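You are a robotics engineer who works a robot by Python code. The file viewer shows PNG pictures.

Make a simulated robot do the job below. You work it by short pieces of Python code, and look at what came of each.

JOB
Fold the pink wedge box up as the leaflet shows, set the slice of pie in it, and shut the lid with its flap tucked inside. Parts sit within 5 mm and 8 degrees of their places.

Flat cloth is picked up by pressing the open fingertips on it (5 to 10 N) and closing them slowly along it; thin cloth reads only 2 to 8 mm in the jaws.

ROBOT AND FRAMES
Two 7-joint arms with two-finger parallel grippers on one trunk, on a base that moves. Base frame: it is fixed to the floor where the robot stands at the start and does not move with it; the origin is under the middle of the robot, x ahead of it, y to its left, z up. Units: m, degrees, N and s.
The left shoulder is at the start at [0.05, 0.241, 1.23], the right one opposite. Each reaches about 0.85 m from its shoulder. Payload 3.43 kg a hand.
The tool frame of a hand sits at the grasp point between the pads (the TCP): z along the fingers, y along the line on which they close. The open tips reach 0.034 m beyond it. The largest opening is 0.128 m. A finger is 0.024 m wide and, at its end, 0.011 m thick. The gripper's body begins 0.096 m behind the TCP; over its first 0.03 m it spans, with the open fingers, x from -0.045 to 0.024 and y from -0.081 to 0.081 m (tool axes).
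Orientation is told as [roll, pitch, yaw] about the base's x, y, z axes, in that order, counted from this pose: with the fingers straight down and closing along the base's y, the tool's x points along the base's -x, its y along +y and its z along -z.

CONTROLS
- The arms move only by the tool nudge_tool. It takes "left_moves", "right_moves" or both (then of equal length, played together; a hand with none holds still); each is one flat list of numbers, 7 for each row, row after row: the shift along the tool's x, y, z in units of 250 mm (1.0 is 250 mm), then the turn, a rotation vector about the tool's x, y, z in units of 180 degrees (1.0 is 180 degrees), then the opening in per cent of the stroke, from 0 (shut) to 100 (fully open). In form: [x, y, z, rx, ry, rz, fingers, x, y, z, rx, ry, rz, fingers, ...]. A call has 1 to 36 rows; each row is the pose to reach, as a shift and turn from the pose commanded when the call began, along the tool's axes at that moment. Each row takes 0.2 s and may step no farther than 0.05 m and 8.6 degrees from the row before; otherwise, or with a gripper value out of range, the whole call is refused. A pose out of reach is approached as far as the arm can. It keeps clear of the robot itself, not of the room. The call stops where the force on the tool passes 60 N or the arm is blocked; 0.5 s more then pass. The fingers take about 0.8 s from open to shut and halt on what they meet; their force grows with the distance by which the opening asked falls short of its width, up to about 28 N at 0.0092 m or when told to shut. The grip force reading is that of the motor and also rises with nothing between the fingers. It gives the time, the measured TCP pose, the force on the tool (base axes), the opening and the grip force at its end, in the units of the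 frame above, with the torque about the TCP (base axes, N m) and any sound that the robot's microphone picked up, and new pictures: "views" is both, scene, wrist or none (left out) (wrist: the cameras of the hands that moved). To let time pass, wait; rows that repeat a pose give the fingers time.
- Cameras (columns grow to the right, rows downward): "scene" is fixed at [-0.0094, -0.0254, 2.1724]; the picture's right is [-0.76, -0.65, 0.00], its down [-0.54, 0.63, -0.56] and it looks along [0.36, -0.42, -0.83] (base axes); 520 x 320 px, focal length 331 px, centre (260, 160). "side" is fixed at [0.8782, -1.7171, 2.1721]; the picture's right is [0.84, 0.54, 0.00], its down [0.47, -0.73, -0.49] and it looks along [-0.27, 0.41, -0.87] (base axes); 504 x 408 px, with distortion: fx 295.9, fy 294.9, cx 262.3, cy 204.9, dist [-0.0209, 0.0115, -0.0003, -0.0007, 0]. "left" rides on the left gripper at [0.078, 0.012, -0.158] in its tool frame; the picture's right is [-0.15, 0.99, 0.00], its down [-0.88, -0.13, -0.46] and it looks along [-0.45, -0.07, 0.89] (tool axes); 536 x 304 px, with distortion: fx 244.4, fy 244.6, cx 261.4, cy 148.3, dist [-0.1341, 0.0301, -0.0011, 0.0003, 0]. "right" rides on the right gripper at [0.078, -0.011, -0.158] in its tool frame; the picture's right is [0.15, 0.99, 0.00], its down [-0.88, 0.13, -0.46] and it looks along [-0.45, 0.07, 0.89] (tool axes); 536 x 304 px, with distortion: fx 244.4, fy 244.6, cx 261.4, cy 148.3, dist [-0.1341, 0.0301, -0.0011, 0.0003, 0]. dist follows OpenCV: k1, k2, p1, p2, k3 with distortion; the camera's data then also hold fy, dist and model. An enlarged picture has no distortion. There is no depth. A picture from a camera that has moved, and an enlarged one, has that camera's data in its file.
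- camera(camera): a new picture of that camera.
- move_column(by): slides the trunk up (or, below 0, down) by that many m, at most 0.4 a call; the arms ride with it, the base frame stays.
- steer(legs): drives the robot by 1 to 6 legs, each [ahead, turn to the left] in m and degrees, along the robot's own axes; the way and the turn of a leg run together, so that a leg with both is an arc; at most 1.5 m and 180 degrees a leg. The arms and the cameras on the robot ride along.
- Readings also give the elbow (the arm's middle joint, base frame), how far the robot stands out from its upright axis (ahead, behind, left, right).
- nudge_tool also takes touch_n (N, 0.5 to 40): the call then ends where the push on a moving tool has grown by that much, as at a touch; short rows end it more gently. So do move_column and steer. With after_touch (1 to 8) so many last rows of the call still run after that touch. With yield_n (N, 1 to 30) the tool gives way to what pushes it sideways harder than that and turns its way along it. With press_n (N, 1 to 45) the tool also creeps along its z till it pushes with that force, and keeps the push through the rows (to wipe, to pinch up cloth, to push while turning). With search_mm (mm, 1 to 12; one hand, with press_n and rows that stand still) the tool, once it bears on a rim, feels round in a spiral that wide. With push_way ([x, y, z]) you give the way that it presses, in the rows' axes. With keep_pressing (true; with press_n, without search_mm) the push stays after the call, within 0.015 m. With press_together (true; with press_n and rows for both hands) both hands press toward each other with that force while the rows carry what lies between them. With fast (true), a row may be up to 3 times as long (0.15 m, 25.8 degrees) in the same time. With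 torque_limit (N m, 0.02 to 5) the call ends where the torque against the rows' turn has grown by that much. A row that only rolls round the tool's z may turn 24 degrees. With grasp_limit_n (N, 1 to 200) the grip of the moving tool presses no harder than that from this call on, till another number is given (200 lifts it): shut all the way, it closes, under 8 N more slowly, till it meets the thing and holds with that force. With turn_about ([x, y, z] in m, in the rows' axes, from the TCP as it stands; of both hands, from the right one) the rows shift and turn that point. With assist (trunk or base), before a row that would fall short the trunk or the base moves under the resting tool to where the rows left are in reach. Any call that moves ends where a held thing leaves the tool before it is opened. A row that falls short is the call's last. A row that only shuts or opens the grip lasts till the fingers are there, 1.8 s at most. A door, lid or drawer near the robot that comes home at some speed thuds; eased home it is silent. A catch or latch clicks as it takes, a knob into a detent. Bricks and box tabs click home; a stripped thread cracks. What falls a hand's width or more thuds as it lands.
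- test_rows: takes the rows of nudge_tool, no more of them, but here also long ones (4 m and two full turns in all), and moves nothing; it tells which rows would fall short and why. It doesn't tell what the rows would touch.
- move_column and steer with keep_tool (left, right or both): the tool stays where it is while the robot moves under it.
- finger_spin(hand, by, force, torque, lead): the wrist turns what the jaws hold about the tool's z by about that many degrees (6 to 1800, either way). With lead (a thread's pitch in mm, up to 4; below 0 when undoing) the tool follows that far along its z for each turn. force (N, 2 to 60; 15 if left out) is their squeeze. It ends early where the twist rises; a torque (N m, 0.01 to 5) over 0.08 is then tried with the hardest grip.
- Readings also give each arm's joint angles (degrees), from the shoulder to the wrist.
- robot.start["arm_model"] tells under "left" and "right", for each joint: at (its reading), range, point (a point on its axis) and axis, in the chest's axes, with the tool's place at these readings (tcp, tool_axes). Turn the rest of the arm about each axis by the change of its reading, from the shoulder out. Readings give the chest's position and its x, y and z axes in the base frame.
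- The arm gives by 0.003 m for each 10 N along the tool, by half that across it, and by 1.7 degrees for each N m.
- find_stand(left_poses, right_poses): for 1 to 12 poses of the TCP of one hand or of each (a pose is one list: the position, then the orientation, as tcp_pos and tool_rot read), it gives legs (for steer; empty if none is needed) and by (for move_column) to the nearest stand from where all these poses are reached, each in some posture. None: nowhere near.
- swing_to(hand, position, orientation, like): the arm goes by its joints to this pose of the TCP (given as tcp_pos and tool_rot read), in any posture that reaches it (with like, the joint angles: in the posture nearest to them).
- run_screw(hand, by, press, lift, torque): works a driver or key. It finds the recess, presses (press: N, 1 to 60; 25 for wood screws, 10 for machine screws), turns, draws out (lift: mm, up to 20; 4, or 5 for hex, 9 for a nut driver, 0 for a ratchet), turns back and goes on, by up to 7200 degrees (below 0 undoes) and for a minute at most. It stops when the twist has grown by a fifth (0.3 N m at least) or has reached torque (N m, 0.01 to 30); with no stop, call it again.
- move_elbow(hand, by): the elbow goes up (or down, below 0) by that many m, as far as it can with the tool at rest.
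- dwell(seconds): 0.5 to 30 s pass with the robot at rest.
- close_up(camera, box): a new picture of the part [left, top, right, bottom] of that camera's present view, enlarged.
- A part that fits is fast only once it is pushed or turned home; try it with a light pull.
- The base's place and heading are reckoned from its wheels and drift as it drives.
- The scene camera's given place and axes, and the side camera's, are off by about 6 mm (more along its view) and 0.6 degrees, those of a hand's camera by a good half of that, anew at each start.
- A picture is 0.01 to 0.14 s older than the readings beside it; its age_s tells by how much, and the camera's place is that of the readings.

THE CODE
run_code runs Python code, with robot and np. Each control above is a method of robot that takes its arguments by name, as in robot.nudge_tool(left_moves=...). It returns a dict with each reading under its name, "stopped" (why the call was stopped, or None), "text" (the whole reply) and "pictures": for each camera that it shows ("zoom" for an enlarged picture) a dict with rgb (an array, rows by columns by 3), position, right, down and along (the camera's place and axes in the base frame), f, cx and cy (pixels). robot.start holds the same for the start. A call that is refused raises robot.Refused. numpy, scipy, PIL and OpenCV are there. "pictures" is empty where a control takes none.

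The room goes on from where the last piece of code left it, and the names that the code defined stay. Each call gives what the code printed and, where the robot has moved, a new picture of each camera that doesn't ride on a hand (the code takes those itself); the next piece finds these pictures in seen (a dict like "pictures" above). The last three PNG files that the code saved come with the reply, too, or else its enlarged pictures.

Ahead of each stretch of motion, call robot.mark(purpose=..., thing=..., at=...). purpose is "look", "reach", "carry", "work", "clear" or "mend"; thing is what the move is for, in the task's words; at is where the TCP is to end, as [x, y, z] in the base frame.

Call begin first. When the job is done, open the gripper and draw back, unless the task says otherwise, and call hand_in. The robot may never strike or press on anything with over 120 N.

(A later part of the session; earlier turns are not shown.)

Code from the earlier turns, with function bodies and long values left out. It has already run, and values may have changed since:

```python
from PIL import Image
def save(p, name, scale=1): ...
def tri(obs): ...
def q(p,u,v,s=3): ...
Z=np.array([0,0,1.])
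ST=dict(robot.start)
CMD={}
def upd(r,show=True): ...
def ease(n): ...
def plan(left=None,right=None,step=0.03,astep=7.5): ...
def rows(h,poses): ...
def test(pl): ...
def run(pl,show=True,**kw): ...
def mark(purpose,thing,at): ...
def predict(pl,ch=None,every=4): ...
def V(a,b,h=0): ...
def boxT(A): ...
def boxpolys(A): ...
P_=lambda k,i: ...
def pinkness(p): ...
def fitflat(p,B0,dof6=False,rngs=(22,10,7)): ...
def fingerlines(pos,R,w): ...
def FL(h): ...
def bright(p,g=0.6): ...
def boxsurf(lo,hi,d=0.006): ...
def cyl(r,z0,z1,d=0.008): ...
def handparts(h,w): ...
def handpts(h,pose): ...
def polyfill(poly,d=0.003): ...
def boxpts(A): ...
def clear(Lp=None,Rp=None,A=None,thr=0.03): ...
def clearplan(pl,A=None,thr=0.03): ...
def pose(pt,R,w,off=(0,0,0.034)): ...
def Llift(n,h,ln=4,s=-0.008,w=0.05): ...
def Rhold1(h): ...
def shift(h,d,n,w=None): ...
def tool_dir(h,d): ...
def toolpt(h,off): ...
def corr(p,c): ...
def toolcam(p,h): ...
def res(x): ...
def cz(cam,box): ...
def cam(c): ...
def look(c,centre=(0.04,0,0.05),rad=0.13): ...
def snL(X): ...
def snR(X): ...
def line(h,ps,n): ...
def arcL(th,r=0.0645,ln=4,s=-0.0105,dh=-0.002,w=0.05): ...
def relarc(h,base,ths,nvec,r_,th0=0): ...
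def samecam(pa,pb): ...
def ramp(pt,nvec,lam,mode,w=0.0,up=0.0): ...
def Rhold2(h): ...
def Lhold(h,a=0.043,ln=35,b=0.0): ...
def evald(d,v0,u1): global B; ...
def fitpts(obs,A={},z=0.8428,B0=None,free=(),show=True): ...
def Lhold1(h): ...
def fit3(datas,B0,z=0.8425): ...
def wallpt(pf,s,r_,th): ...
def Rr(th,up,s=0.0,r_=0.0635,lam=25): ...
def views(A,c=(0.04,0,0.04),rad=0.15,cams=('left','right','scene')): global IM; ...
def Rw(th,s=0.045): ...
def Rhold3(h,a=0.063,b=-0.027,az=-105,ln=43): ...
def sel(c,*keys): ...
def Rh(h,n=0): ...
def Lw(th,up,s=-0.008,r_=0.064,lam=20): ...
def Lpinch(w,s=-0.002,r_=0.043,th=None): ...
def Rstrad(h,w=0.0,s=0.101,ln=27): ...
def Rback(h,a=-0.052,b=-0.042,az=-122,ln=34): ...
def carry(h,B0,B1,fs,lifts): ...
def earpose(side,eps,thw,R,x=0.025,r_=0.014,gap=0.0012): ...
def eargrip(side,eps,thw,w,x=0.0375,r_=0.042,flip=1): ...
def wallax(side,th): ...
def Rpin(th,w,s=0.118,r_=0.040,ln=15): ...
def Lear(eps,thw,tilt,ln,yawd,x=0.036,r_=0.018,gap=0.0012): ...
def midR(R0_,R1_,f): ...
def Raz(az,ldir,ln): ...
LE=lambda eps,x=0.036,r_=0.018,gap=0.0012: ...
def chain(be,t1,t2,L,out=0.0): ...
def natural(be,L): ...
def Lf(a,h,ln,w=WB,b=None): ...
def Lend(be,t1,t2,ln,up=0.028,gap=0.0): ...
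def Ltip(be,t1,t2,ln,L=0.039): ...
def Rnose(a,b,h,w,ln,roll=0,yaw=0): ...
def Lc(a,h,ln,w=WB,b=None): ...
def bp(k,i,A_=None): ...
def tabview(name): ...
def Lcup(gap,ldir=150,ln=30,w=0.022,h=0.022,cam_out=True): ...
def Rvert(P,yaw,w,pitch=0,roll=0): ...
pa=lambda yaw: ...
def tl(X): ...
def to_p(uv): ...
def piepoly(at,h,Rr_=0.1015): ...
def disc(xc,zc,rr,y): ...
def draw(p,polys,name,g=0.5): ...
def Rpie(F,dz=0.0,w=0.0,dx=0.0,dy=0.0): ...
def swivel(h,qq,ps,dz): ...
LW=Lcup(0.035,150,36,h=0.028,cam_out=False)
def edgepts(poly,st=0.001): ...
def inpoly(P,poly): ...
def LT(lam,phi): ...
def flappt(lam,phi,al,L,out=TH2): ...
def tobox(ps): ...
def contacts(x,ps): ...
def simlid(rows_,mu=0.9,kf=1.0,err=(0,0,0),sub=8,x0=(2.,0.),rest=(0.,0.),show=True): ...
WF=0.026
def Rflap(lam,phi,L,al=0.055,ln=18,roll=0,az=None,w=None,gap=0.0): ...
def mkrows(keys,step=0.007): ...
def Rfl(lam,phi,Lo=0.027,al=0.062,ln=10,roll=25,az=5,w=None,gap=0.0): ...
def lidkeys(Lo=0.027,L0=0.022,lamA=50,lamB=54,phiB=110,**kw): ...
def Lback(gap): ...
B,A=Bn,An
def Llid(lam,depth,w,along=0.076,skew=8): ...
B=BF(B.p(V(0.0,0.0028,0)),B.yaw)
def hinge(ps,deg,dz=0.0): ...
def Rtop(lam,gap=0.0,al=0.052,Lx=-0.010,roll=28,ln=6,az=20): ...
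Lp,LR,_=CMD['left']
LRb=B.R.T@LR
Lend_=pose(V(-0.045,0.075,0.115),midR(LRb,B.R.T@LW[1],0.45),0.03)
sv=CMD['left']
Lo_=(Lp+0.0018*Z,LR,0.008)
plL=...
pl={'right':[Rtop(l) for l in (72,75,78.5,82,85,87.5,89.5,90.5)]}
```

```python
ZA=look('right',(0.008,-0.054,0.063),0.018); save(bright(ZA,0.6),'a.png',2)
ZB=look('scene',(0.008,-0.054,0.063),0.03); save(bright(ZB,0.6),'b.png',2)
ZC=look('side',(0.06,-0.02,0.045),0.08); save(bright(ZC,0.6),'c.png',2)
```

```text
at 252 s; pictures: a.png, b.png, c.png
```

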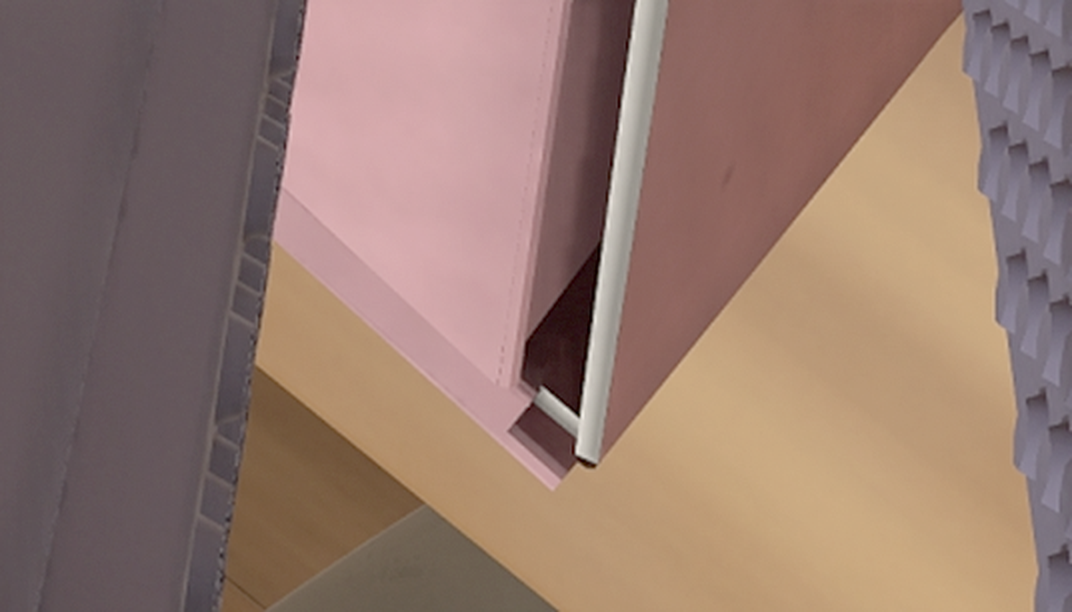

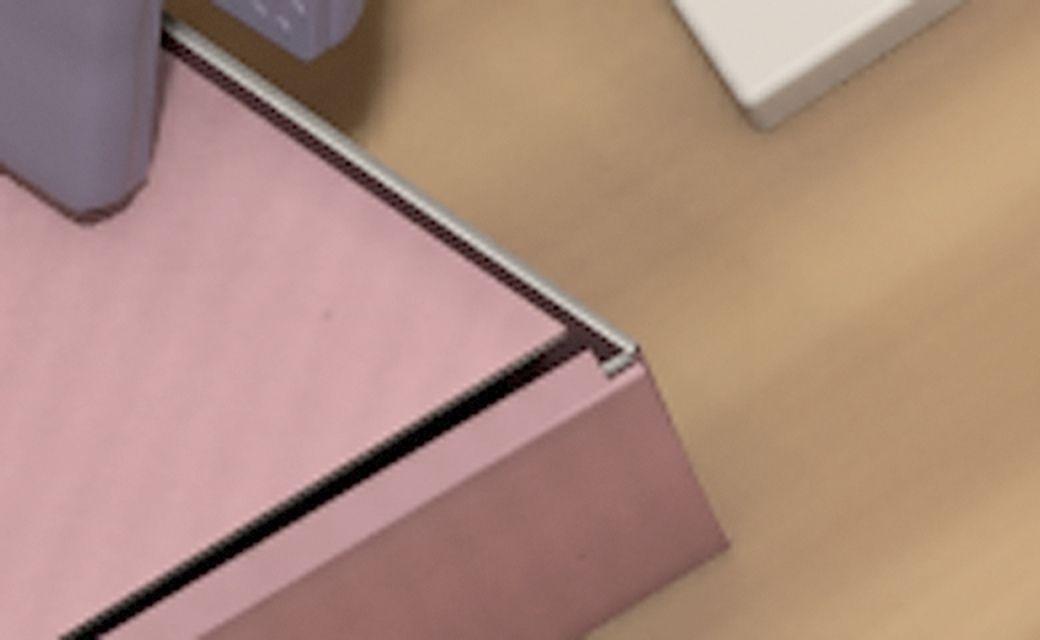

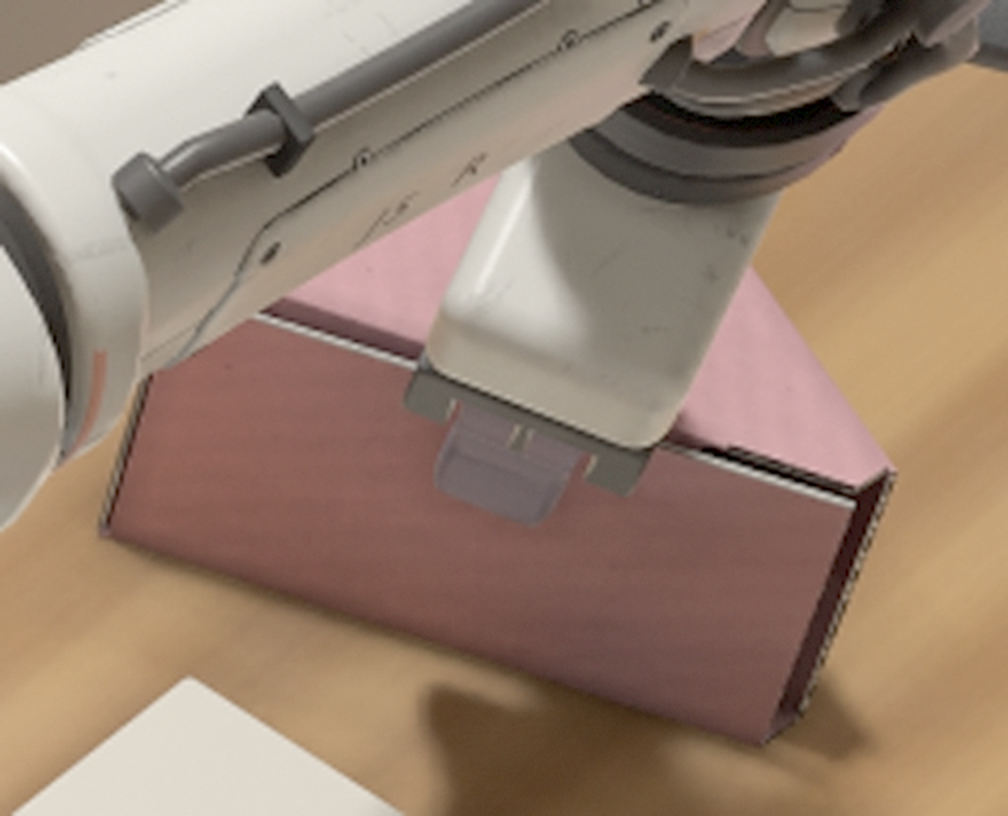

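```python
for nm,a_,b_ in (('lid corner',(512,386),(566,329)),('wall top',(590,460),(636,349)),('strip',(535,398),(591,348)),('strip2',(509,430),(606,379))):
    X,e=tri([q(ZA,*a_,2),q(ZB,*b_,2)]); print(nm,np.round(1000*B.inv(X),1),np.round(1000*e[0],1))
```

```text
lid corner [  5.8 -56.2  67. ] 1.1
wall top [  0.5 -62.5  62.7] 1.1
strip [  3.1 -57.7  64.1] 1.2
strip2 [ -1.3 -57.6  63.6] 1.1
at 252 s; pictures: none, as the robot has not moved
```

```python
r=run({'right':[Rtop(l) for l in (91.8,93.0)]},touch_n=7)
ZA=look('right',(0.008,-0.054,0.063),0.018); save(bright(ZA,0.6),'a.png',2)
ZB=look('scene',(0.008,-0.054,0.063),0.03); save(bright(ZB,0.6),'b.png',2)
```

```text
>> right joints allow a turn about the tool's z of: [290.0, -50.0]
>> stops so far: 1
l tip(box mm) [-44.7  74.6 117.2] err [-0.  -0.9  2. ] F(box) [-0.3 -0.3 -0.6] M [-0.02  0.04  0.03] w 0.0285 0.1 q [ 14.  36. -42. 138.  15. -64. 150.] elb [0.06 0.18 0.98]
r tip(box mm) [ 65.8 -29.2  57.9] err [-0.6  0.5 -0.3] F(box) [-0.  -0.3 -0.3] M [ 0.    0.02 -0.04] w 0.0271 0.0 q [  64.   45.  -72.   97.   92.  -70. -121.] elb [ 0.48 -0.59  1.13]
t 252.7 elbow-wall 0.083 chest z 1.2278 stopped None
at 253 s; pictures: scene, side, a.png, b.png
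```

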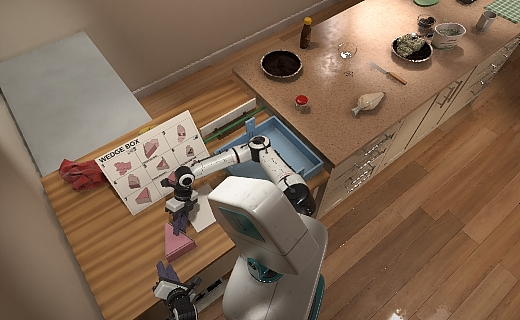

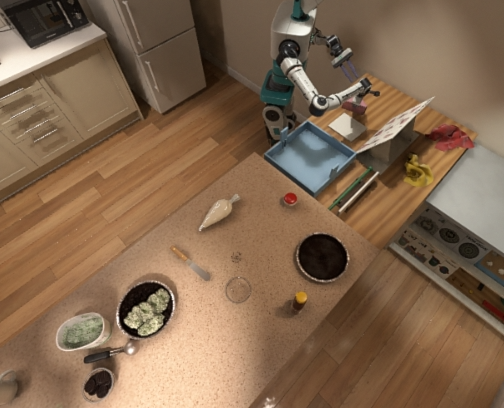

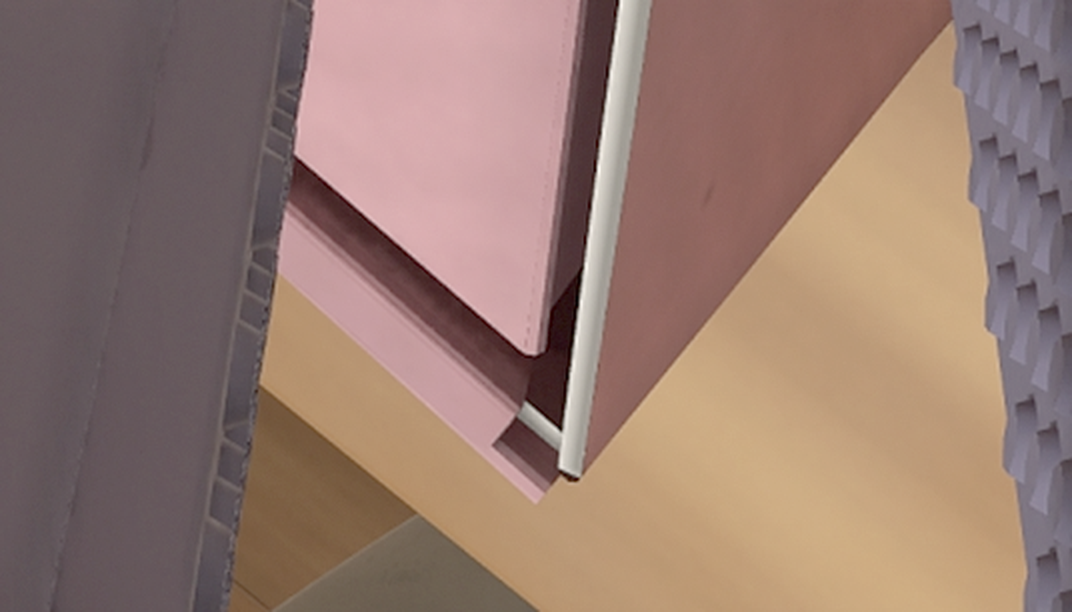

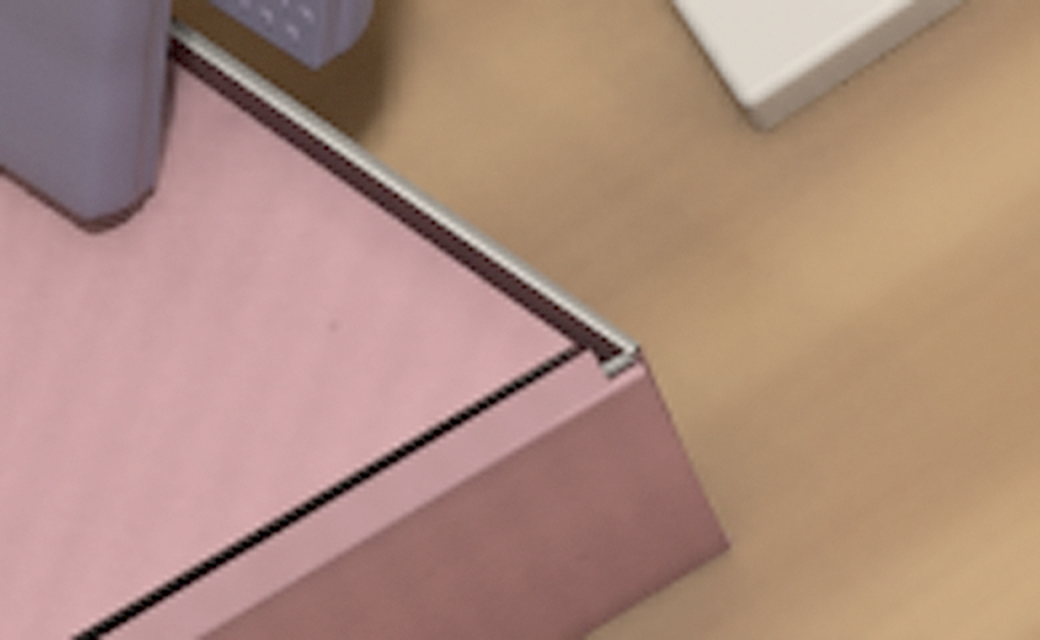

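```python
for nm,a_,b_ in (('lid corner',(538,355),(579,346)),('wall top',(571,474),(636,349)),('strip',(519,412),(591,348))):
    X,e=tri([q(ZA,*a_,2),q(ZB,*b_,2)]); print(nm,np.round(1000*B.inv(X),1),np.round(1000*e[0],1))
p0_,Rq,_=CMD['right']
Rend=(p0_+B.d(V(0.045,-0.03,0.085)),Rq,0.05)
pl=plan(right=[(p0_+B.d(V(0.002,-0.005,0.022)),Rq,WF),Rend],step=0.018)
clearplan(pl,A,0.02)
mark('clear','lid of the box',Rend[0])
r=run(pl)
S1=look('scene',(0.06,0,0.05),0.09); save(bright(S1,0.7),'a.png',2)
D1=look('side',(0.06,-0.01,0.04),0.085); save(bright(D1,0.7),'b.png',2)
R1=look('right',(0.07,0,0.04),0.09); save(bright(R1,0.6),'c.png',2)
ZB1=look('scene',(0.008,-0.054,0.063),0.03)
```

```text
lid corner [  4.6 -56.6  62.9] 1.2
wall top [ -0.1 -62.5  64.2] 1.0
strip [  2.5 -57.8  65.5] 1.1
{'Rf+-wR': (9, 0), 'Rf+-lid': (14, 0), 'Rf+-flap': (13, 0), 'Rf--wR': (15, 0), 'Rf--lid': (5, 0), 'Rf--flap': (11, 0)}
>> right joints allow a turn about the tool's z of: [300.0, -40.0]
>> stops so far: 1
l tip(box mm) [-44.7  74.6 117.2] err [-0.  -0.9  2. ] F(box) [-0.1  0.9 -0.7] M [ 0.04 -0.04  0.01] w 0.0285 0.0 q [ 14.  36. -42. 138.  15. -64. 150.] elb [0.06 0.18 0.98]
r tip(box mm) [112.1 -59.  143.7] err [0.8 0.4 0.6] F(box) [ 0.8 -0.3 -0.3] M [-0.   -0.02 -0.04] w 0.0501 0.1 q [  73.   50.  -67.   93.  100.  -80. -125.] elb [ 0.48 -0.6   1.17]
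t 254.8 elbow-wall 0.084 chest z 1.2281 stopped None
at 255 s; pictures: scene, side, a.png, b.png, c.png
```

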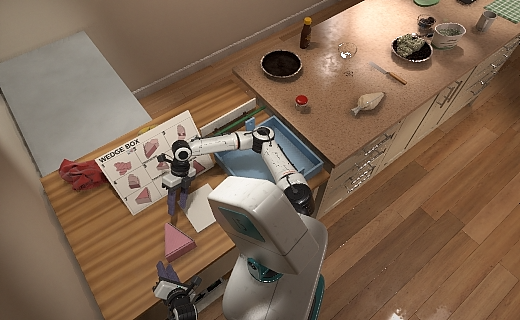

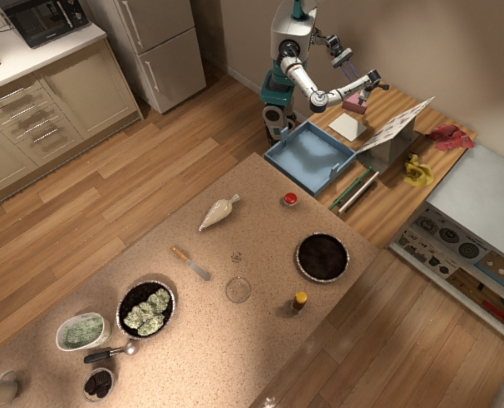

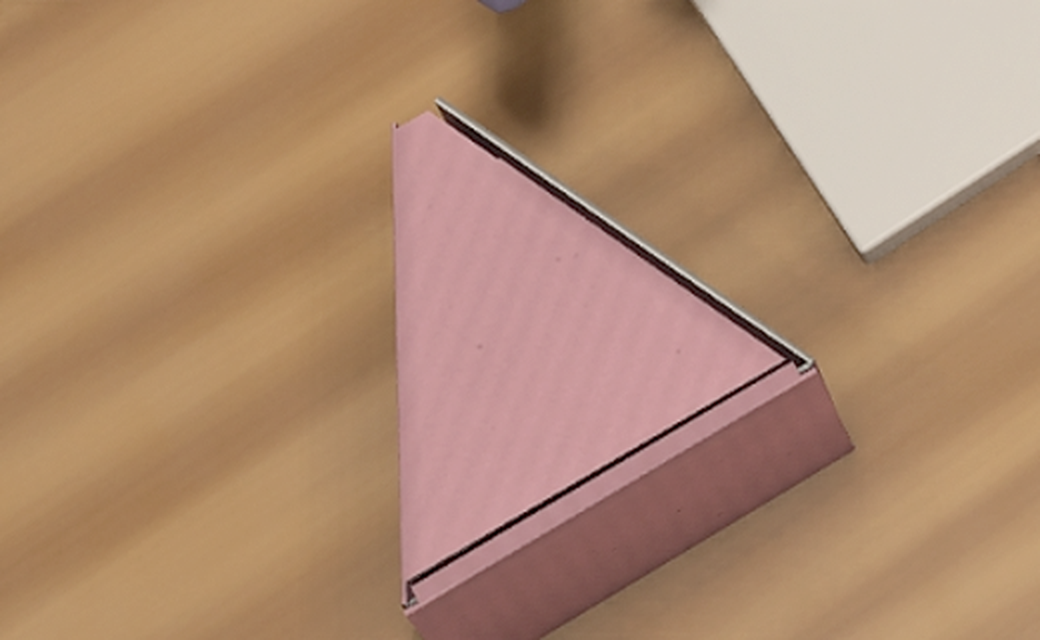

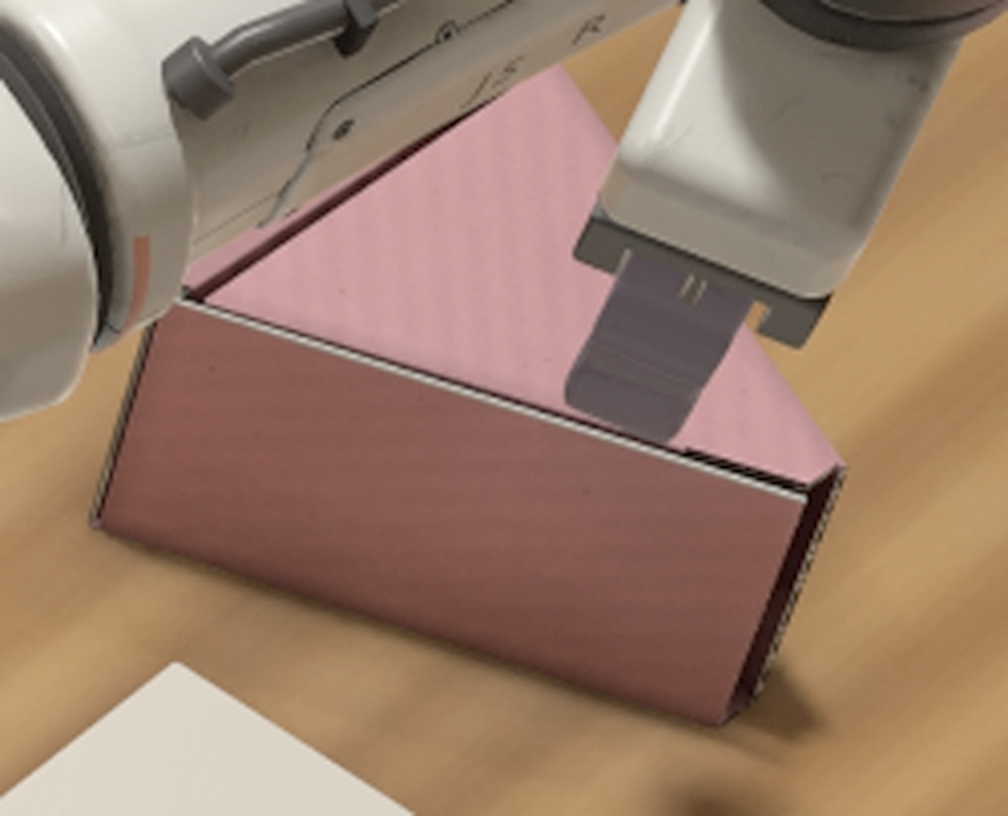

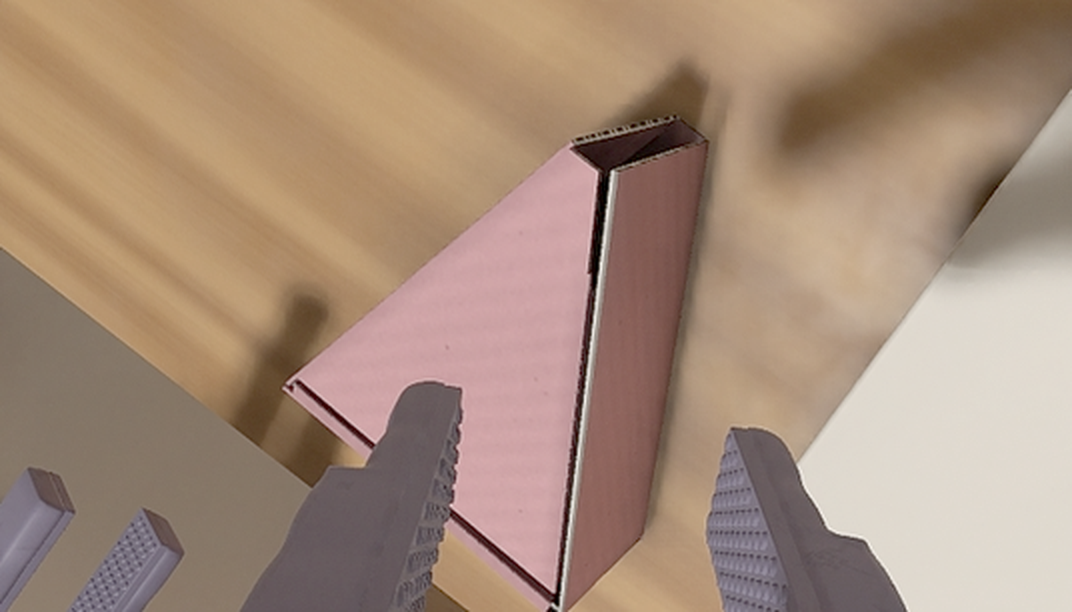

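```python
r=robot.dwell(seconds=5); upd(r)
ZB2=look('scene',(0.008,-0.054,0.063),0.03)
Image.fromarray(np.hstack([bright(ZB1,0.6)['rgb'],bright(ZB2,0.6)['rgb']])).resize((1560,480),Image.LANCZOS).save('a.png')
s0=robot.start['pictures']; 
Image.fromarray(np.vstack([s0['scene']['rgb'],cam('scene')['rgb']])).resize((1040,1280),Image.LANCZOS).save('b.png')
S2=look('scene',(0.06,0,0.05),0.09)
Bf,Af=fitpts([(S1,(437,100),2,'wR',P_('wR',2)),(S1,(394,124),2,'wL',P_('wL',2)),(S1,(815,365),2,'wR',P_('wR',1)),(S1,(852,445),2,'base',P_('base',1)),(S1,(403,606),2,'wL',P_('wL',3)),(S1,(788,358),2,'lid',P_('lid',3)),
 (D1,(806,498),2,'wR',P_('wR',2)),(D1,(845,467),2,'wL',P_('wL',2)),(D1,(722,724),2,'base',P_('base',2)),(D1,(758,700),2,'base',P_('base',3)),(D1,(97,524),2,'base',P_('base',1)),(D1,(203,299),2,'lid',P_('lid',3)),
 (R1,(613,172),2,'wR',P_('wR',2)),(R1,(572,141),2,'wL',P_('wL',2)),(R1,(707,141),2,'base',P_('base',2)),(R1,(678,117),2,'base',P_('base',3)),(R1,(642,539),2,'base',P_('base',1)),(R1,(557,595),2,'lid',P_('lid',3))],A,z=0.8418,free=('wL','wR','lid'))
```

```text
>> stops so far: 1
l tip(box mm) [-44.7  74.7 117.2] err [-0.  -0.8  2. ] F(box) [-0.1  0.4 -0.4] M [-0.   -0.02  0.  ] w 0.0285 0.1 q [ 14.  36. -42. 138.  15. -64. 150.] elb [0.06 0.18 0.98]
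r tip(box mm) [110.4 -58.9 141.6] err [-0.8  1.  -1.5] F(box) [-0.  -0.7  0.3] M [-0.03  0.04 -0.02] w 0.0501 0.1 q [  73.   50.  -67.   93.  100.  -80. -125.] elb [ 0.48 -0.6   1.17]
t 259.8 elbow-wall 0.084 chest z 1.2281 stopped None
O [ 0.5144 -0.1445  0.8418] u,v 0.5331 -0.0363 yaw -15.62 {'wL': np.float64(91.2), 'wR': np.float64(89.5), 'lid': np.float64(90.3)} res mm [-1.3  0.4  0.1  0.1 -1.  -1.7 -1.3 -2.5 -0.2 -0.3 -2.5  2.6  0.7  0.9 -0.3  0.8 -0.7  1.2 -0.2  0.2  0.7  2.   0.8  0.8 -0.2  0.7  0.4  2.9 -0.2  1.1 -1.9
  0.7  1.5  0.4 -1.7  0.2]
at 260 s; pictures: scene, side, a.png, b.png
```

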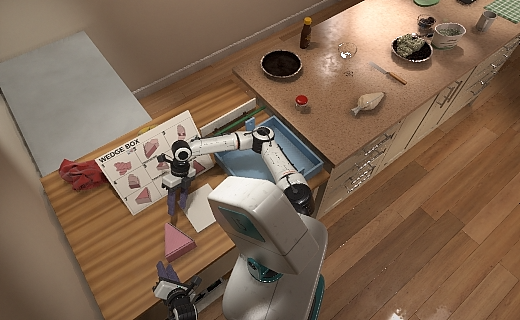

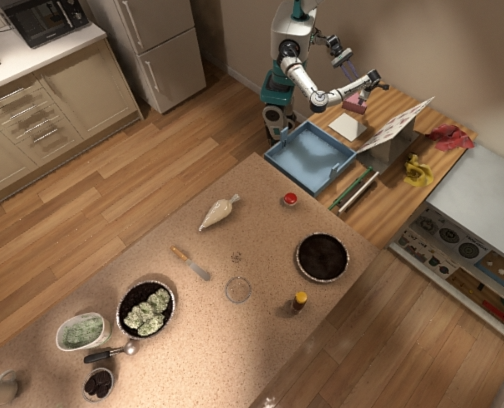

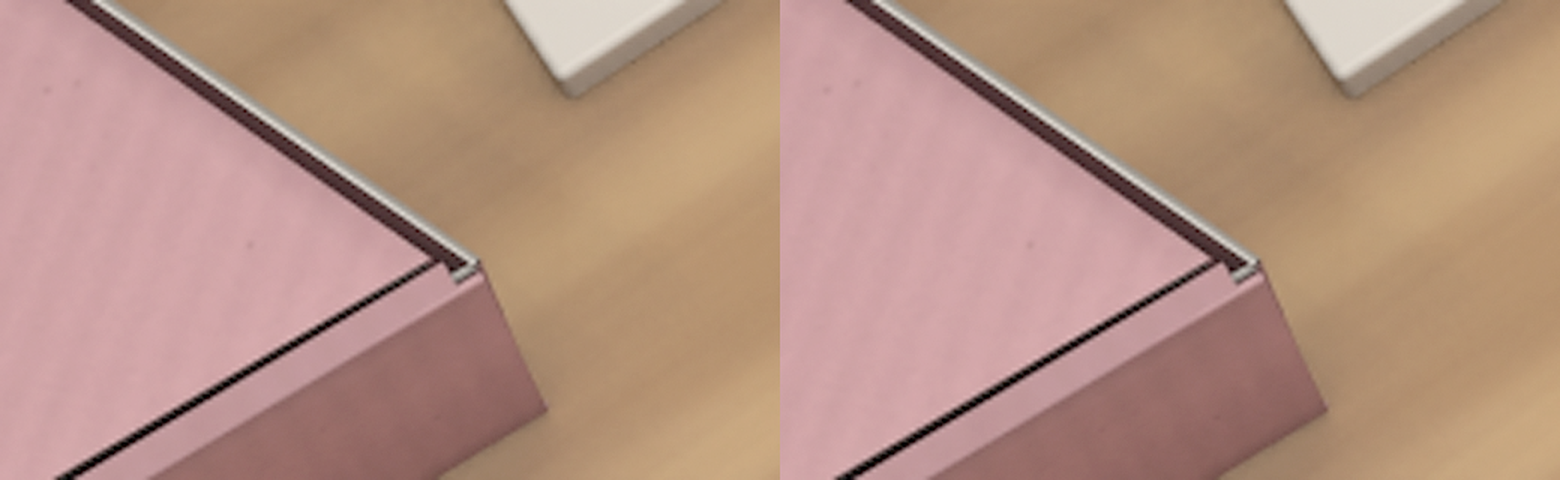

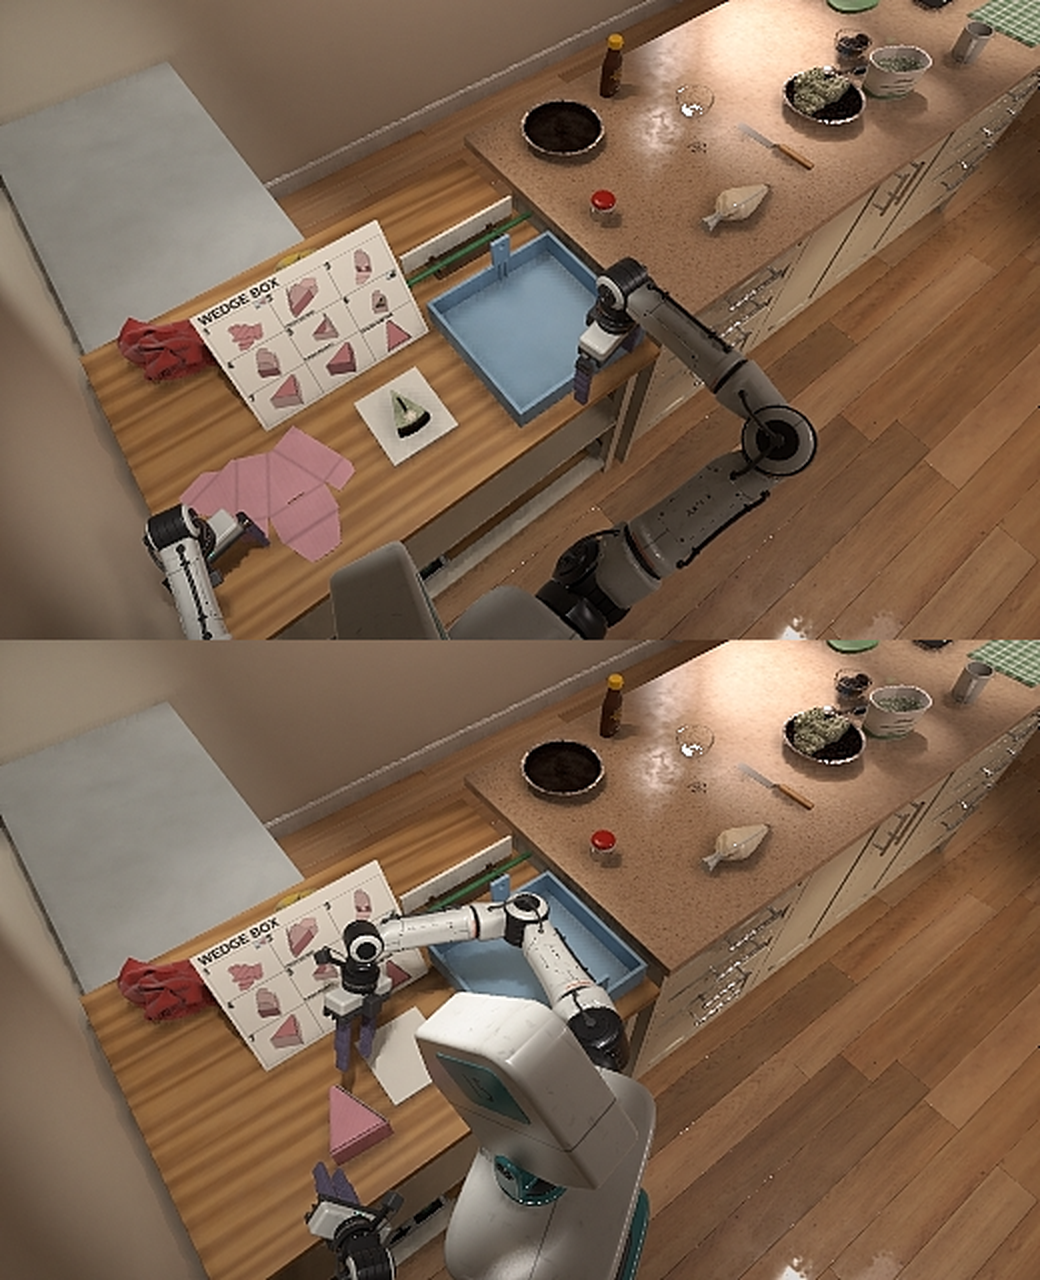

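```python
Lp,LR,_=CMD['left']; p0_,Rq,_=CMD['right']
pl=plan(left=[(Lp+B.d(V(0.005,0.045,0.055)),LR,0.10)],right=[(p0_+B.d(V(0.0,-0.04,0.055)),Rq,0.10)],step=0.02)
clearplan(pl,A,0.04); predict(pl,every=3)
t=robot.test_rows(**{h+'_moves':rows(h,v) for h,v in pl.items()})['text']; print(t)
if 'every row' in t:
    mark('clear','shut box',pl['right'][-1][0]); run(pl)
save(bright(look('scene',(0.05,0,0.04),0.10),0.7),'a.png',2)
```

```text
{}
left 2 [ 18.  40. -37. 138.  25. -65. 149.] [0.072 0.199 0.999] wall 0.060 err 0.0000
left 5 [ 23.  42. -34. 138.  33. -67. 148.] [0.083 0.215 1.016] wall 0.043 err 0.0001
right 2 [  75.   53.  -65.   97.  103.  -83. -124.] [ 0.476 -0.619  1.184] wall 0.779 err 0.0000
right 5 [  77.   56.  -64.   98.  105.  -86. -124.] [ 0.469 -0.633  1.194] wall 0.793 err 0.0000
every row is in reach
>> left joints allow a turn about the tool's z of: [360.0, -60.0]
>> right joints allow a turn about the tool's z of: [300.0, -50.0]
>> stops so far: 1
l tip(box mm) [-40.6 118.2 172.1] err [-1.3 -1.9  2. ] F(box) [ 0.4 -0.7  0.5] M [ 0.02 -0.01  0.02] w 0.1001 0.1 q [ 23.  41. -34. 138.  31. -68. 149.] elb [0.09 0.21 1.01]
r tip(box mm) [111.3 -98.7 199.6] err [-0.1  0.9  1.5] F(box) [0.3 1.1 0.3] M [-0.01 -0.    0.  ] w 0.0993 0.1 q [  76.   56.  -63.   98.  105.  -87. -124.] elb [ 0.47 -0.63  1.2 ]
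t 261.2 elbow-wall 0.044 chest z 1.2282 stopped None
at 261 s; pictures: scene, side, a.png
```

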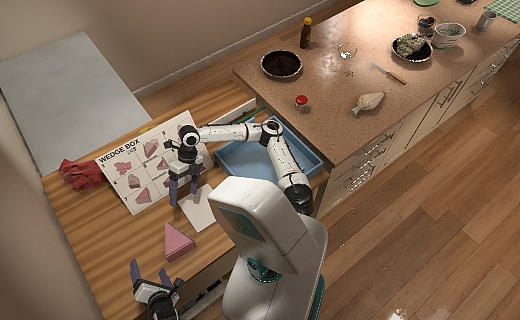

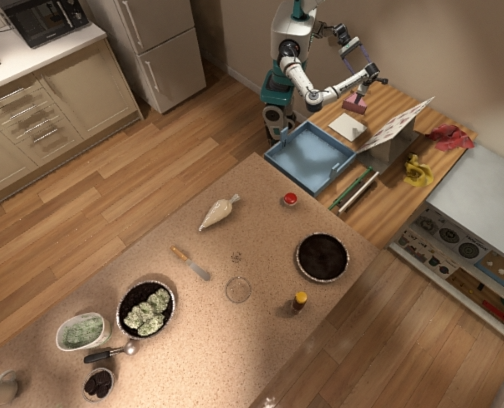

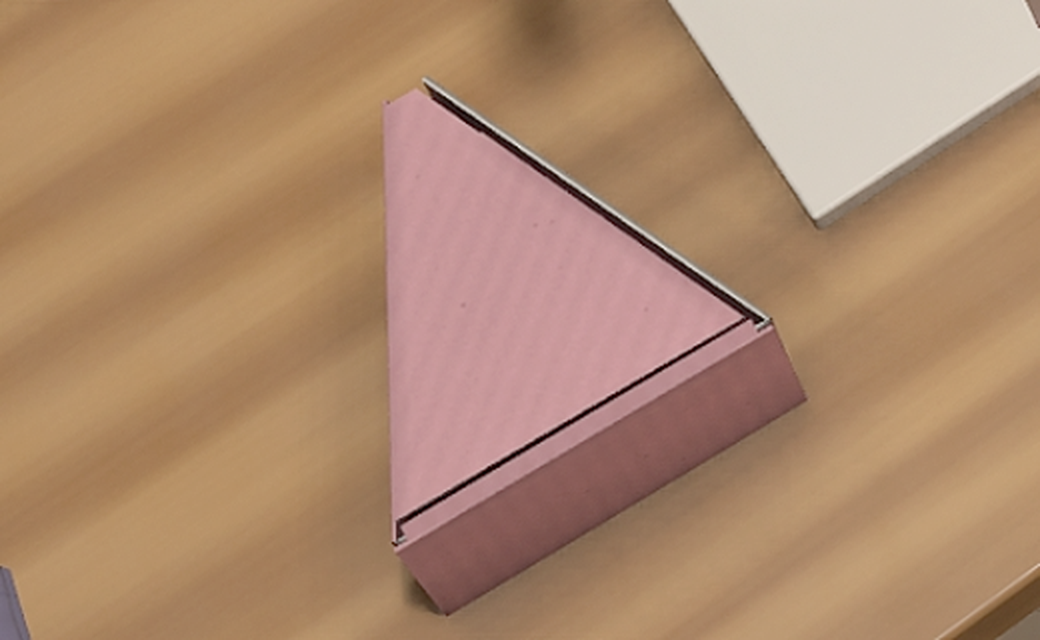

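Request:
hand_in()

```text
Handed in.
```

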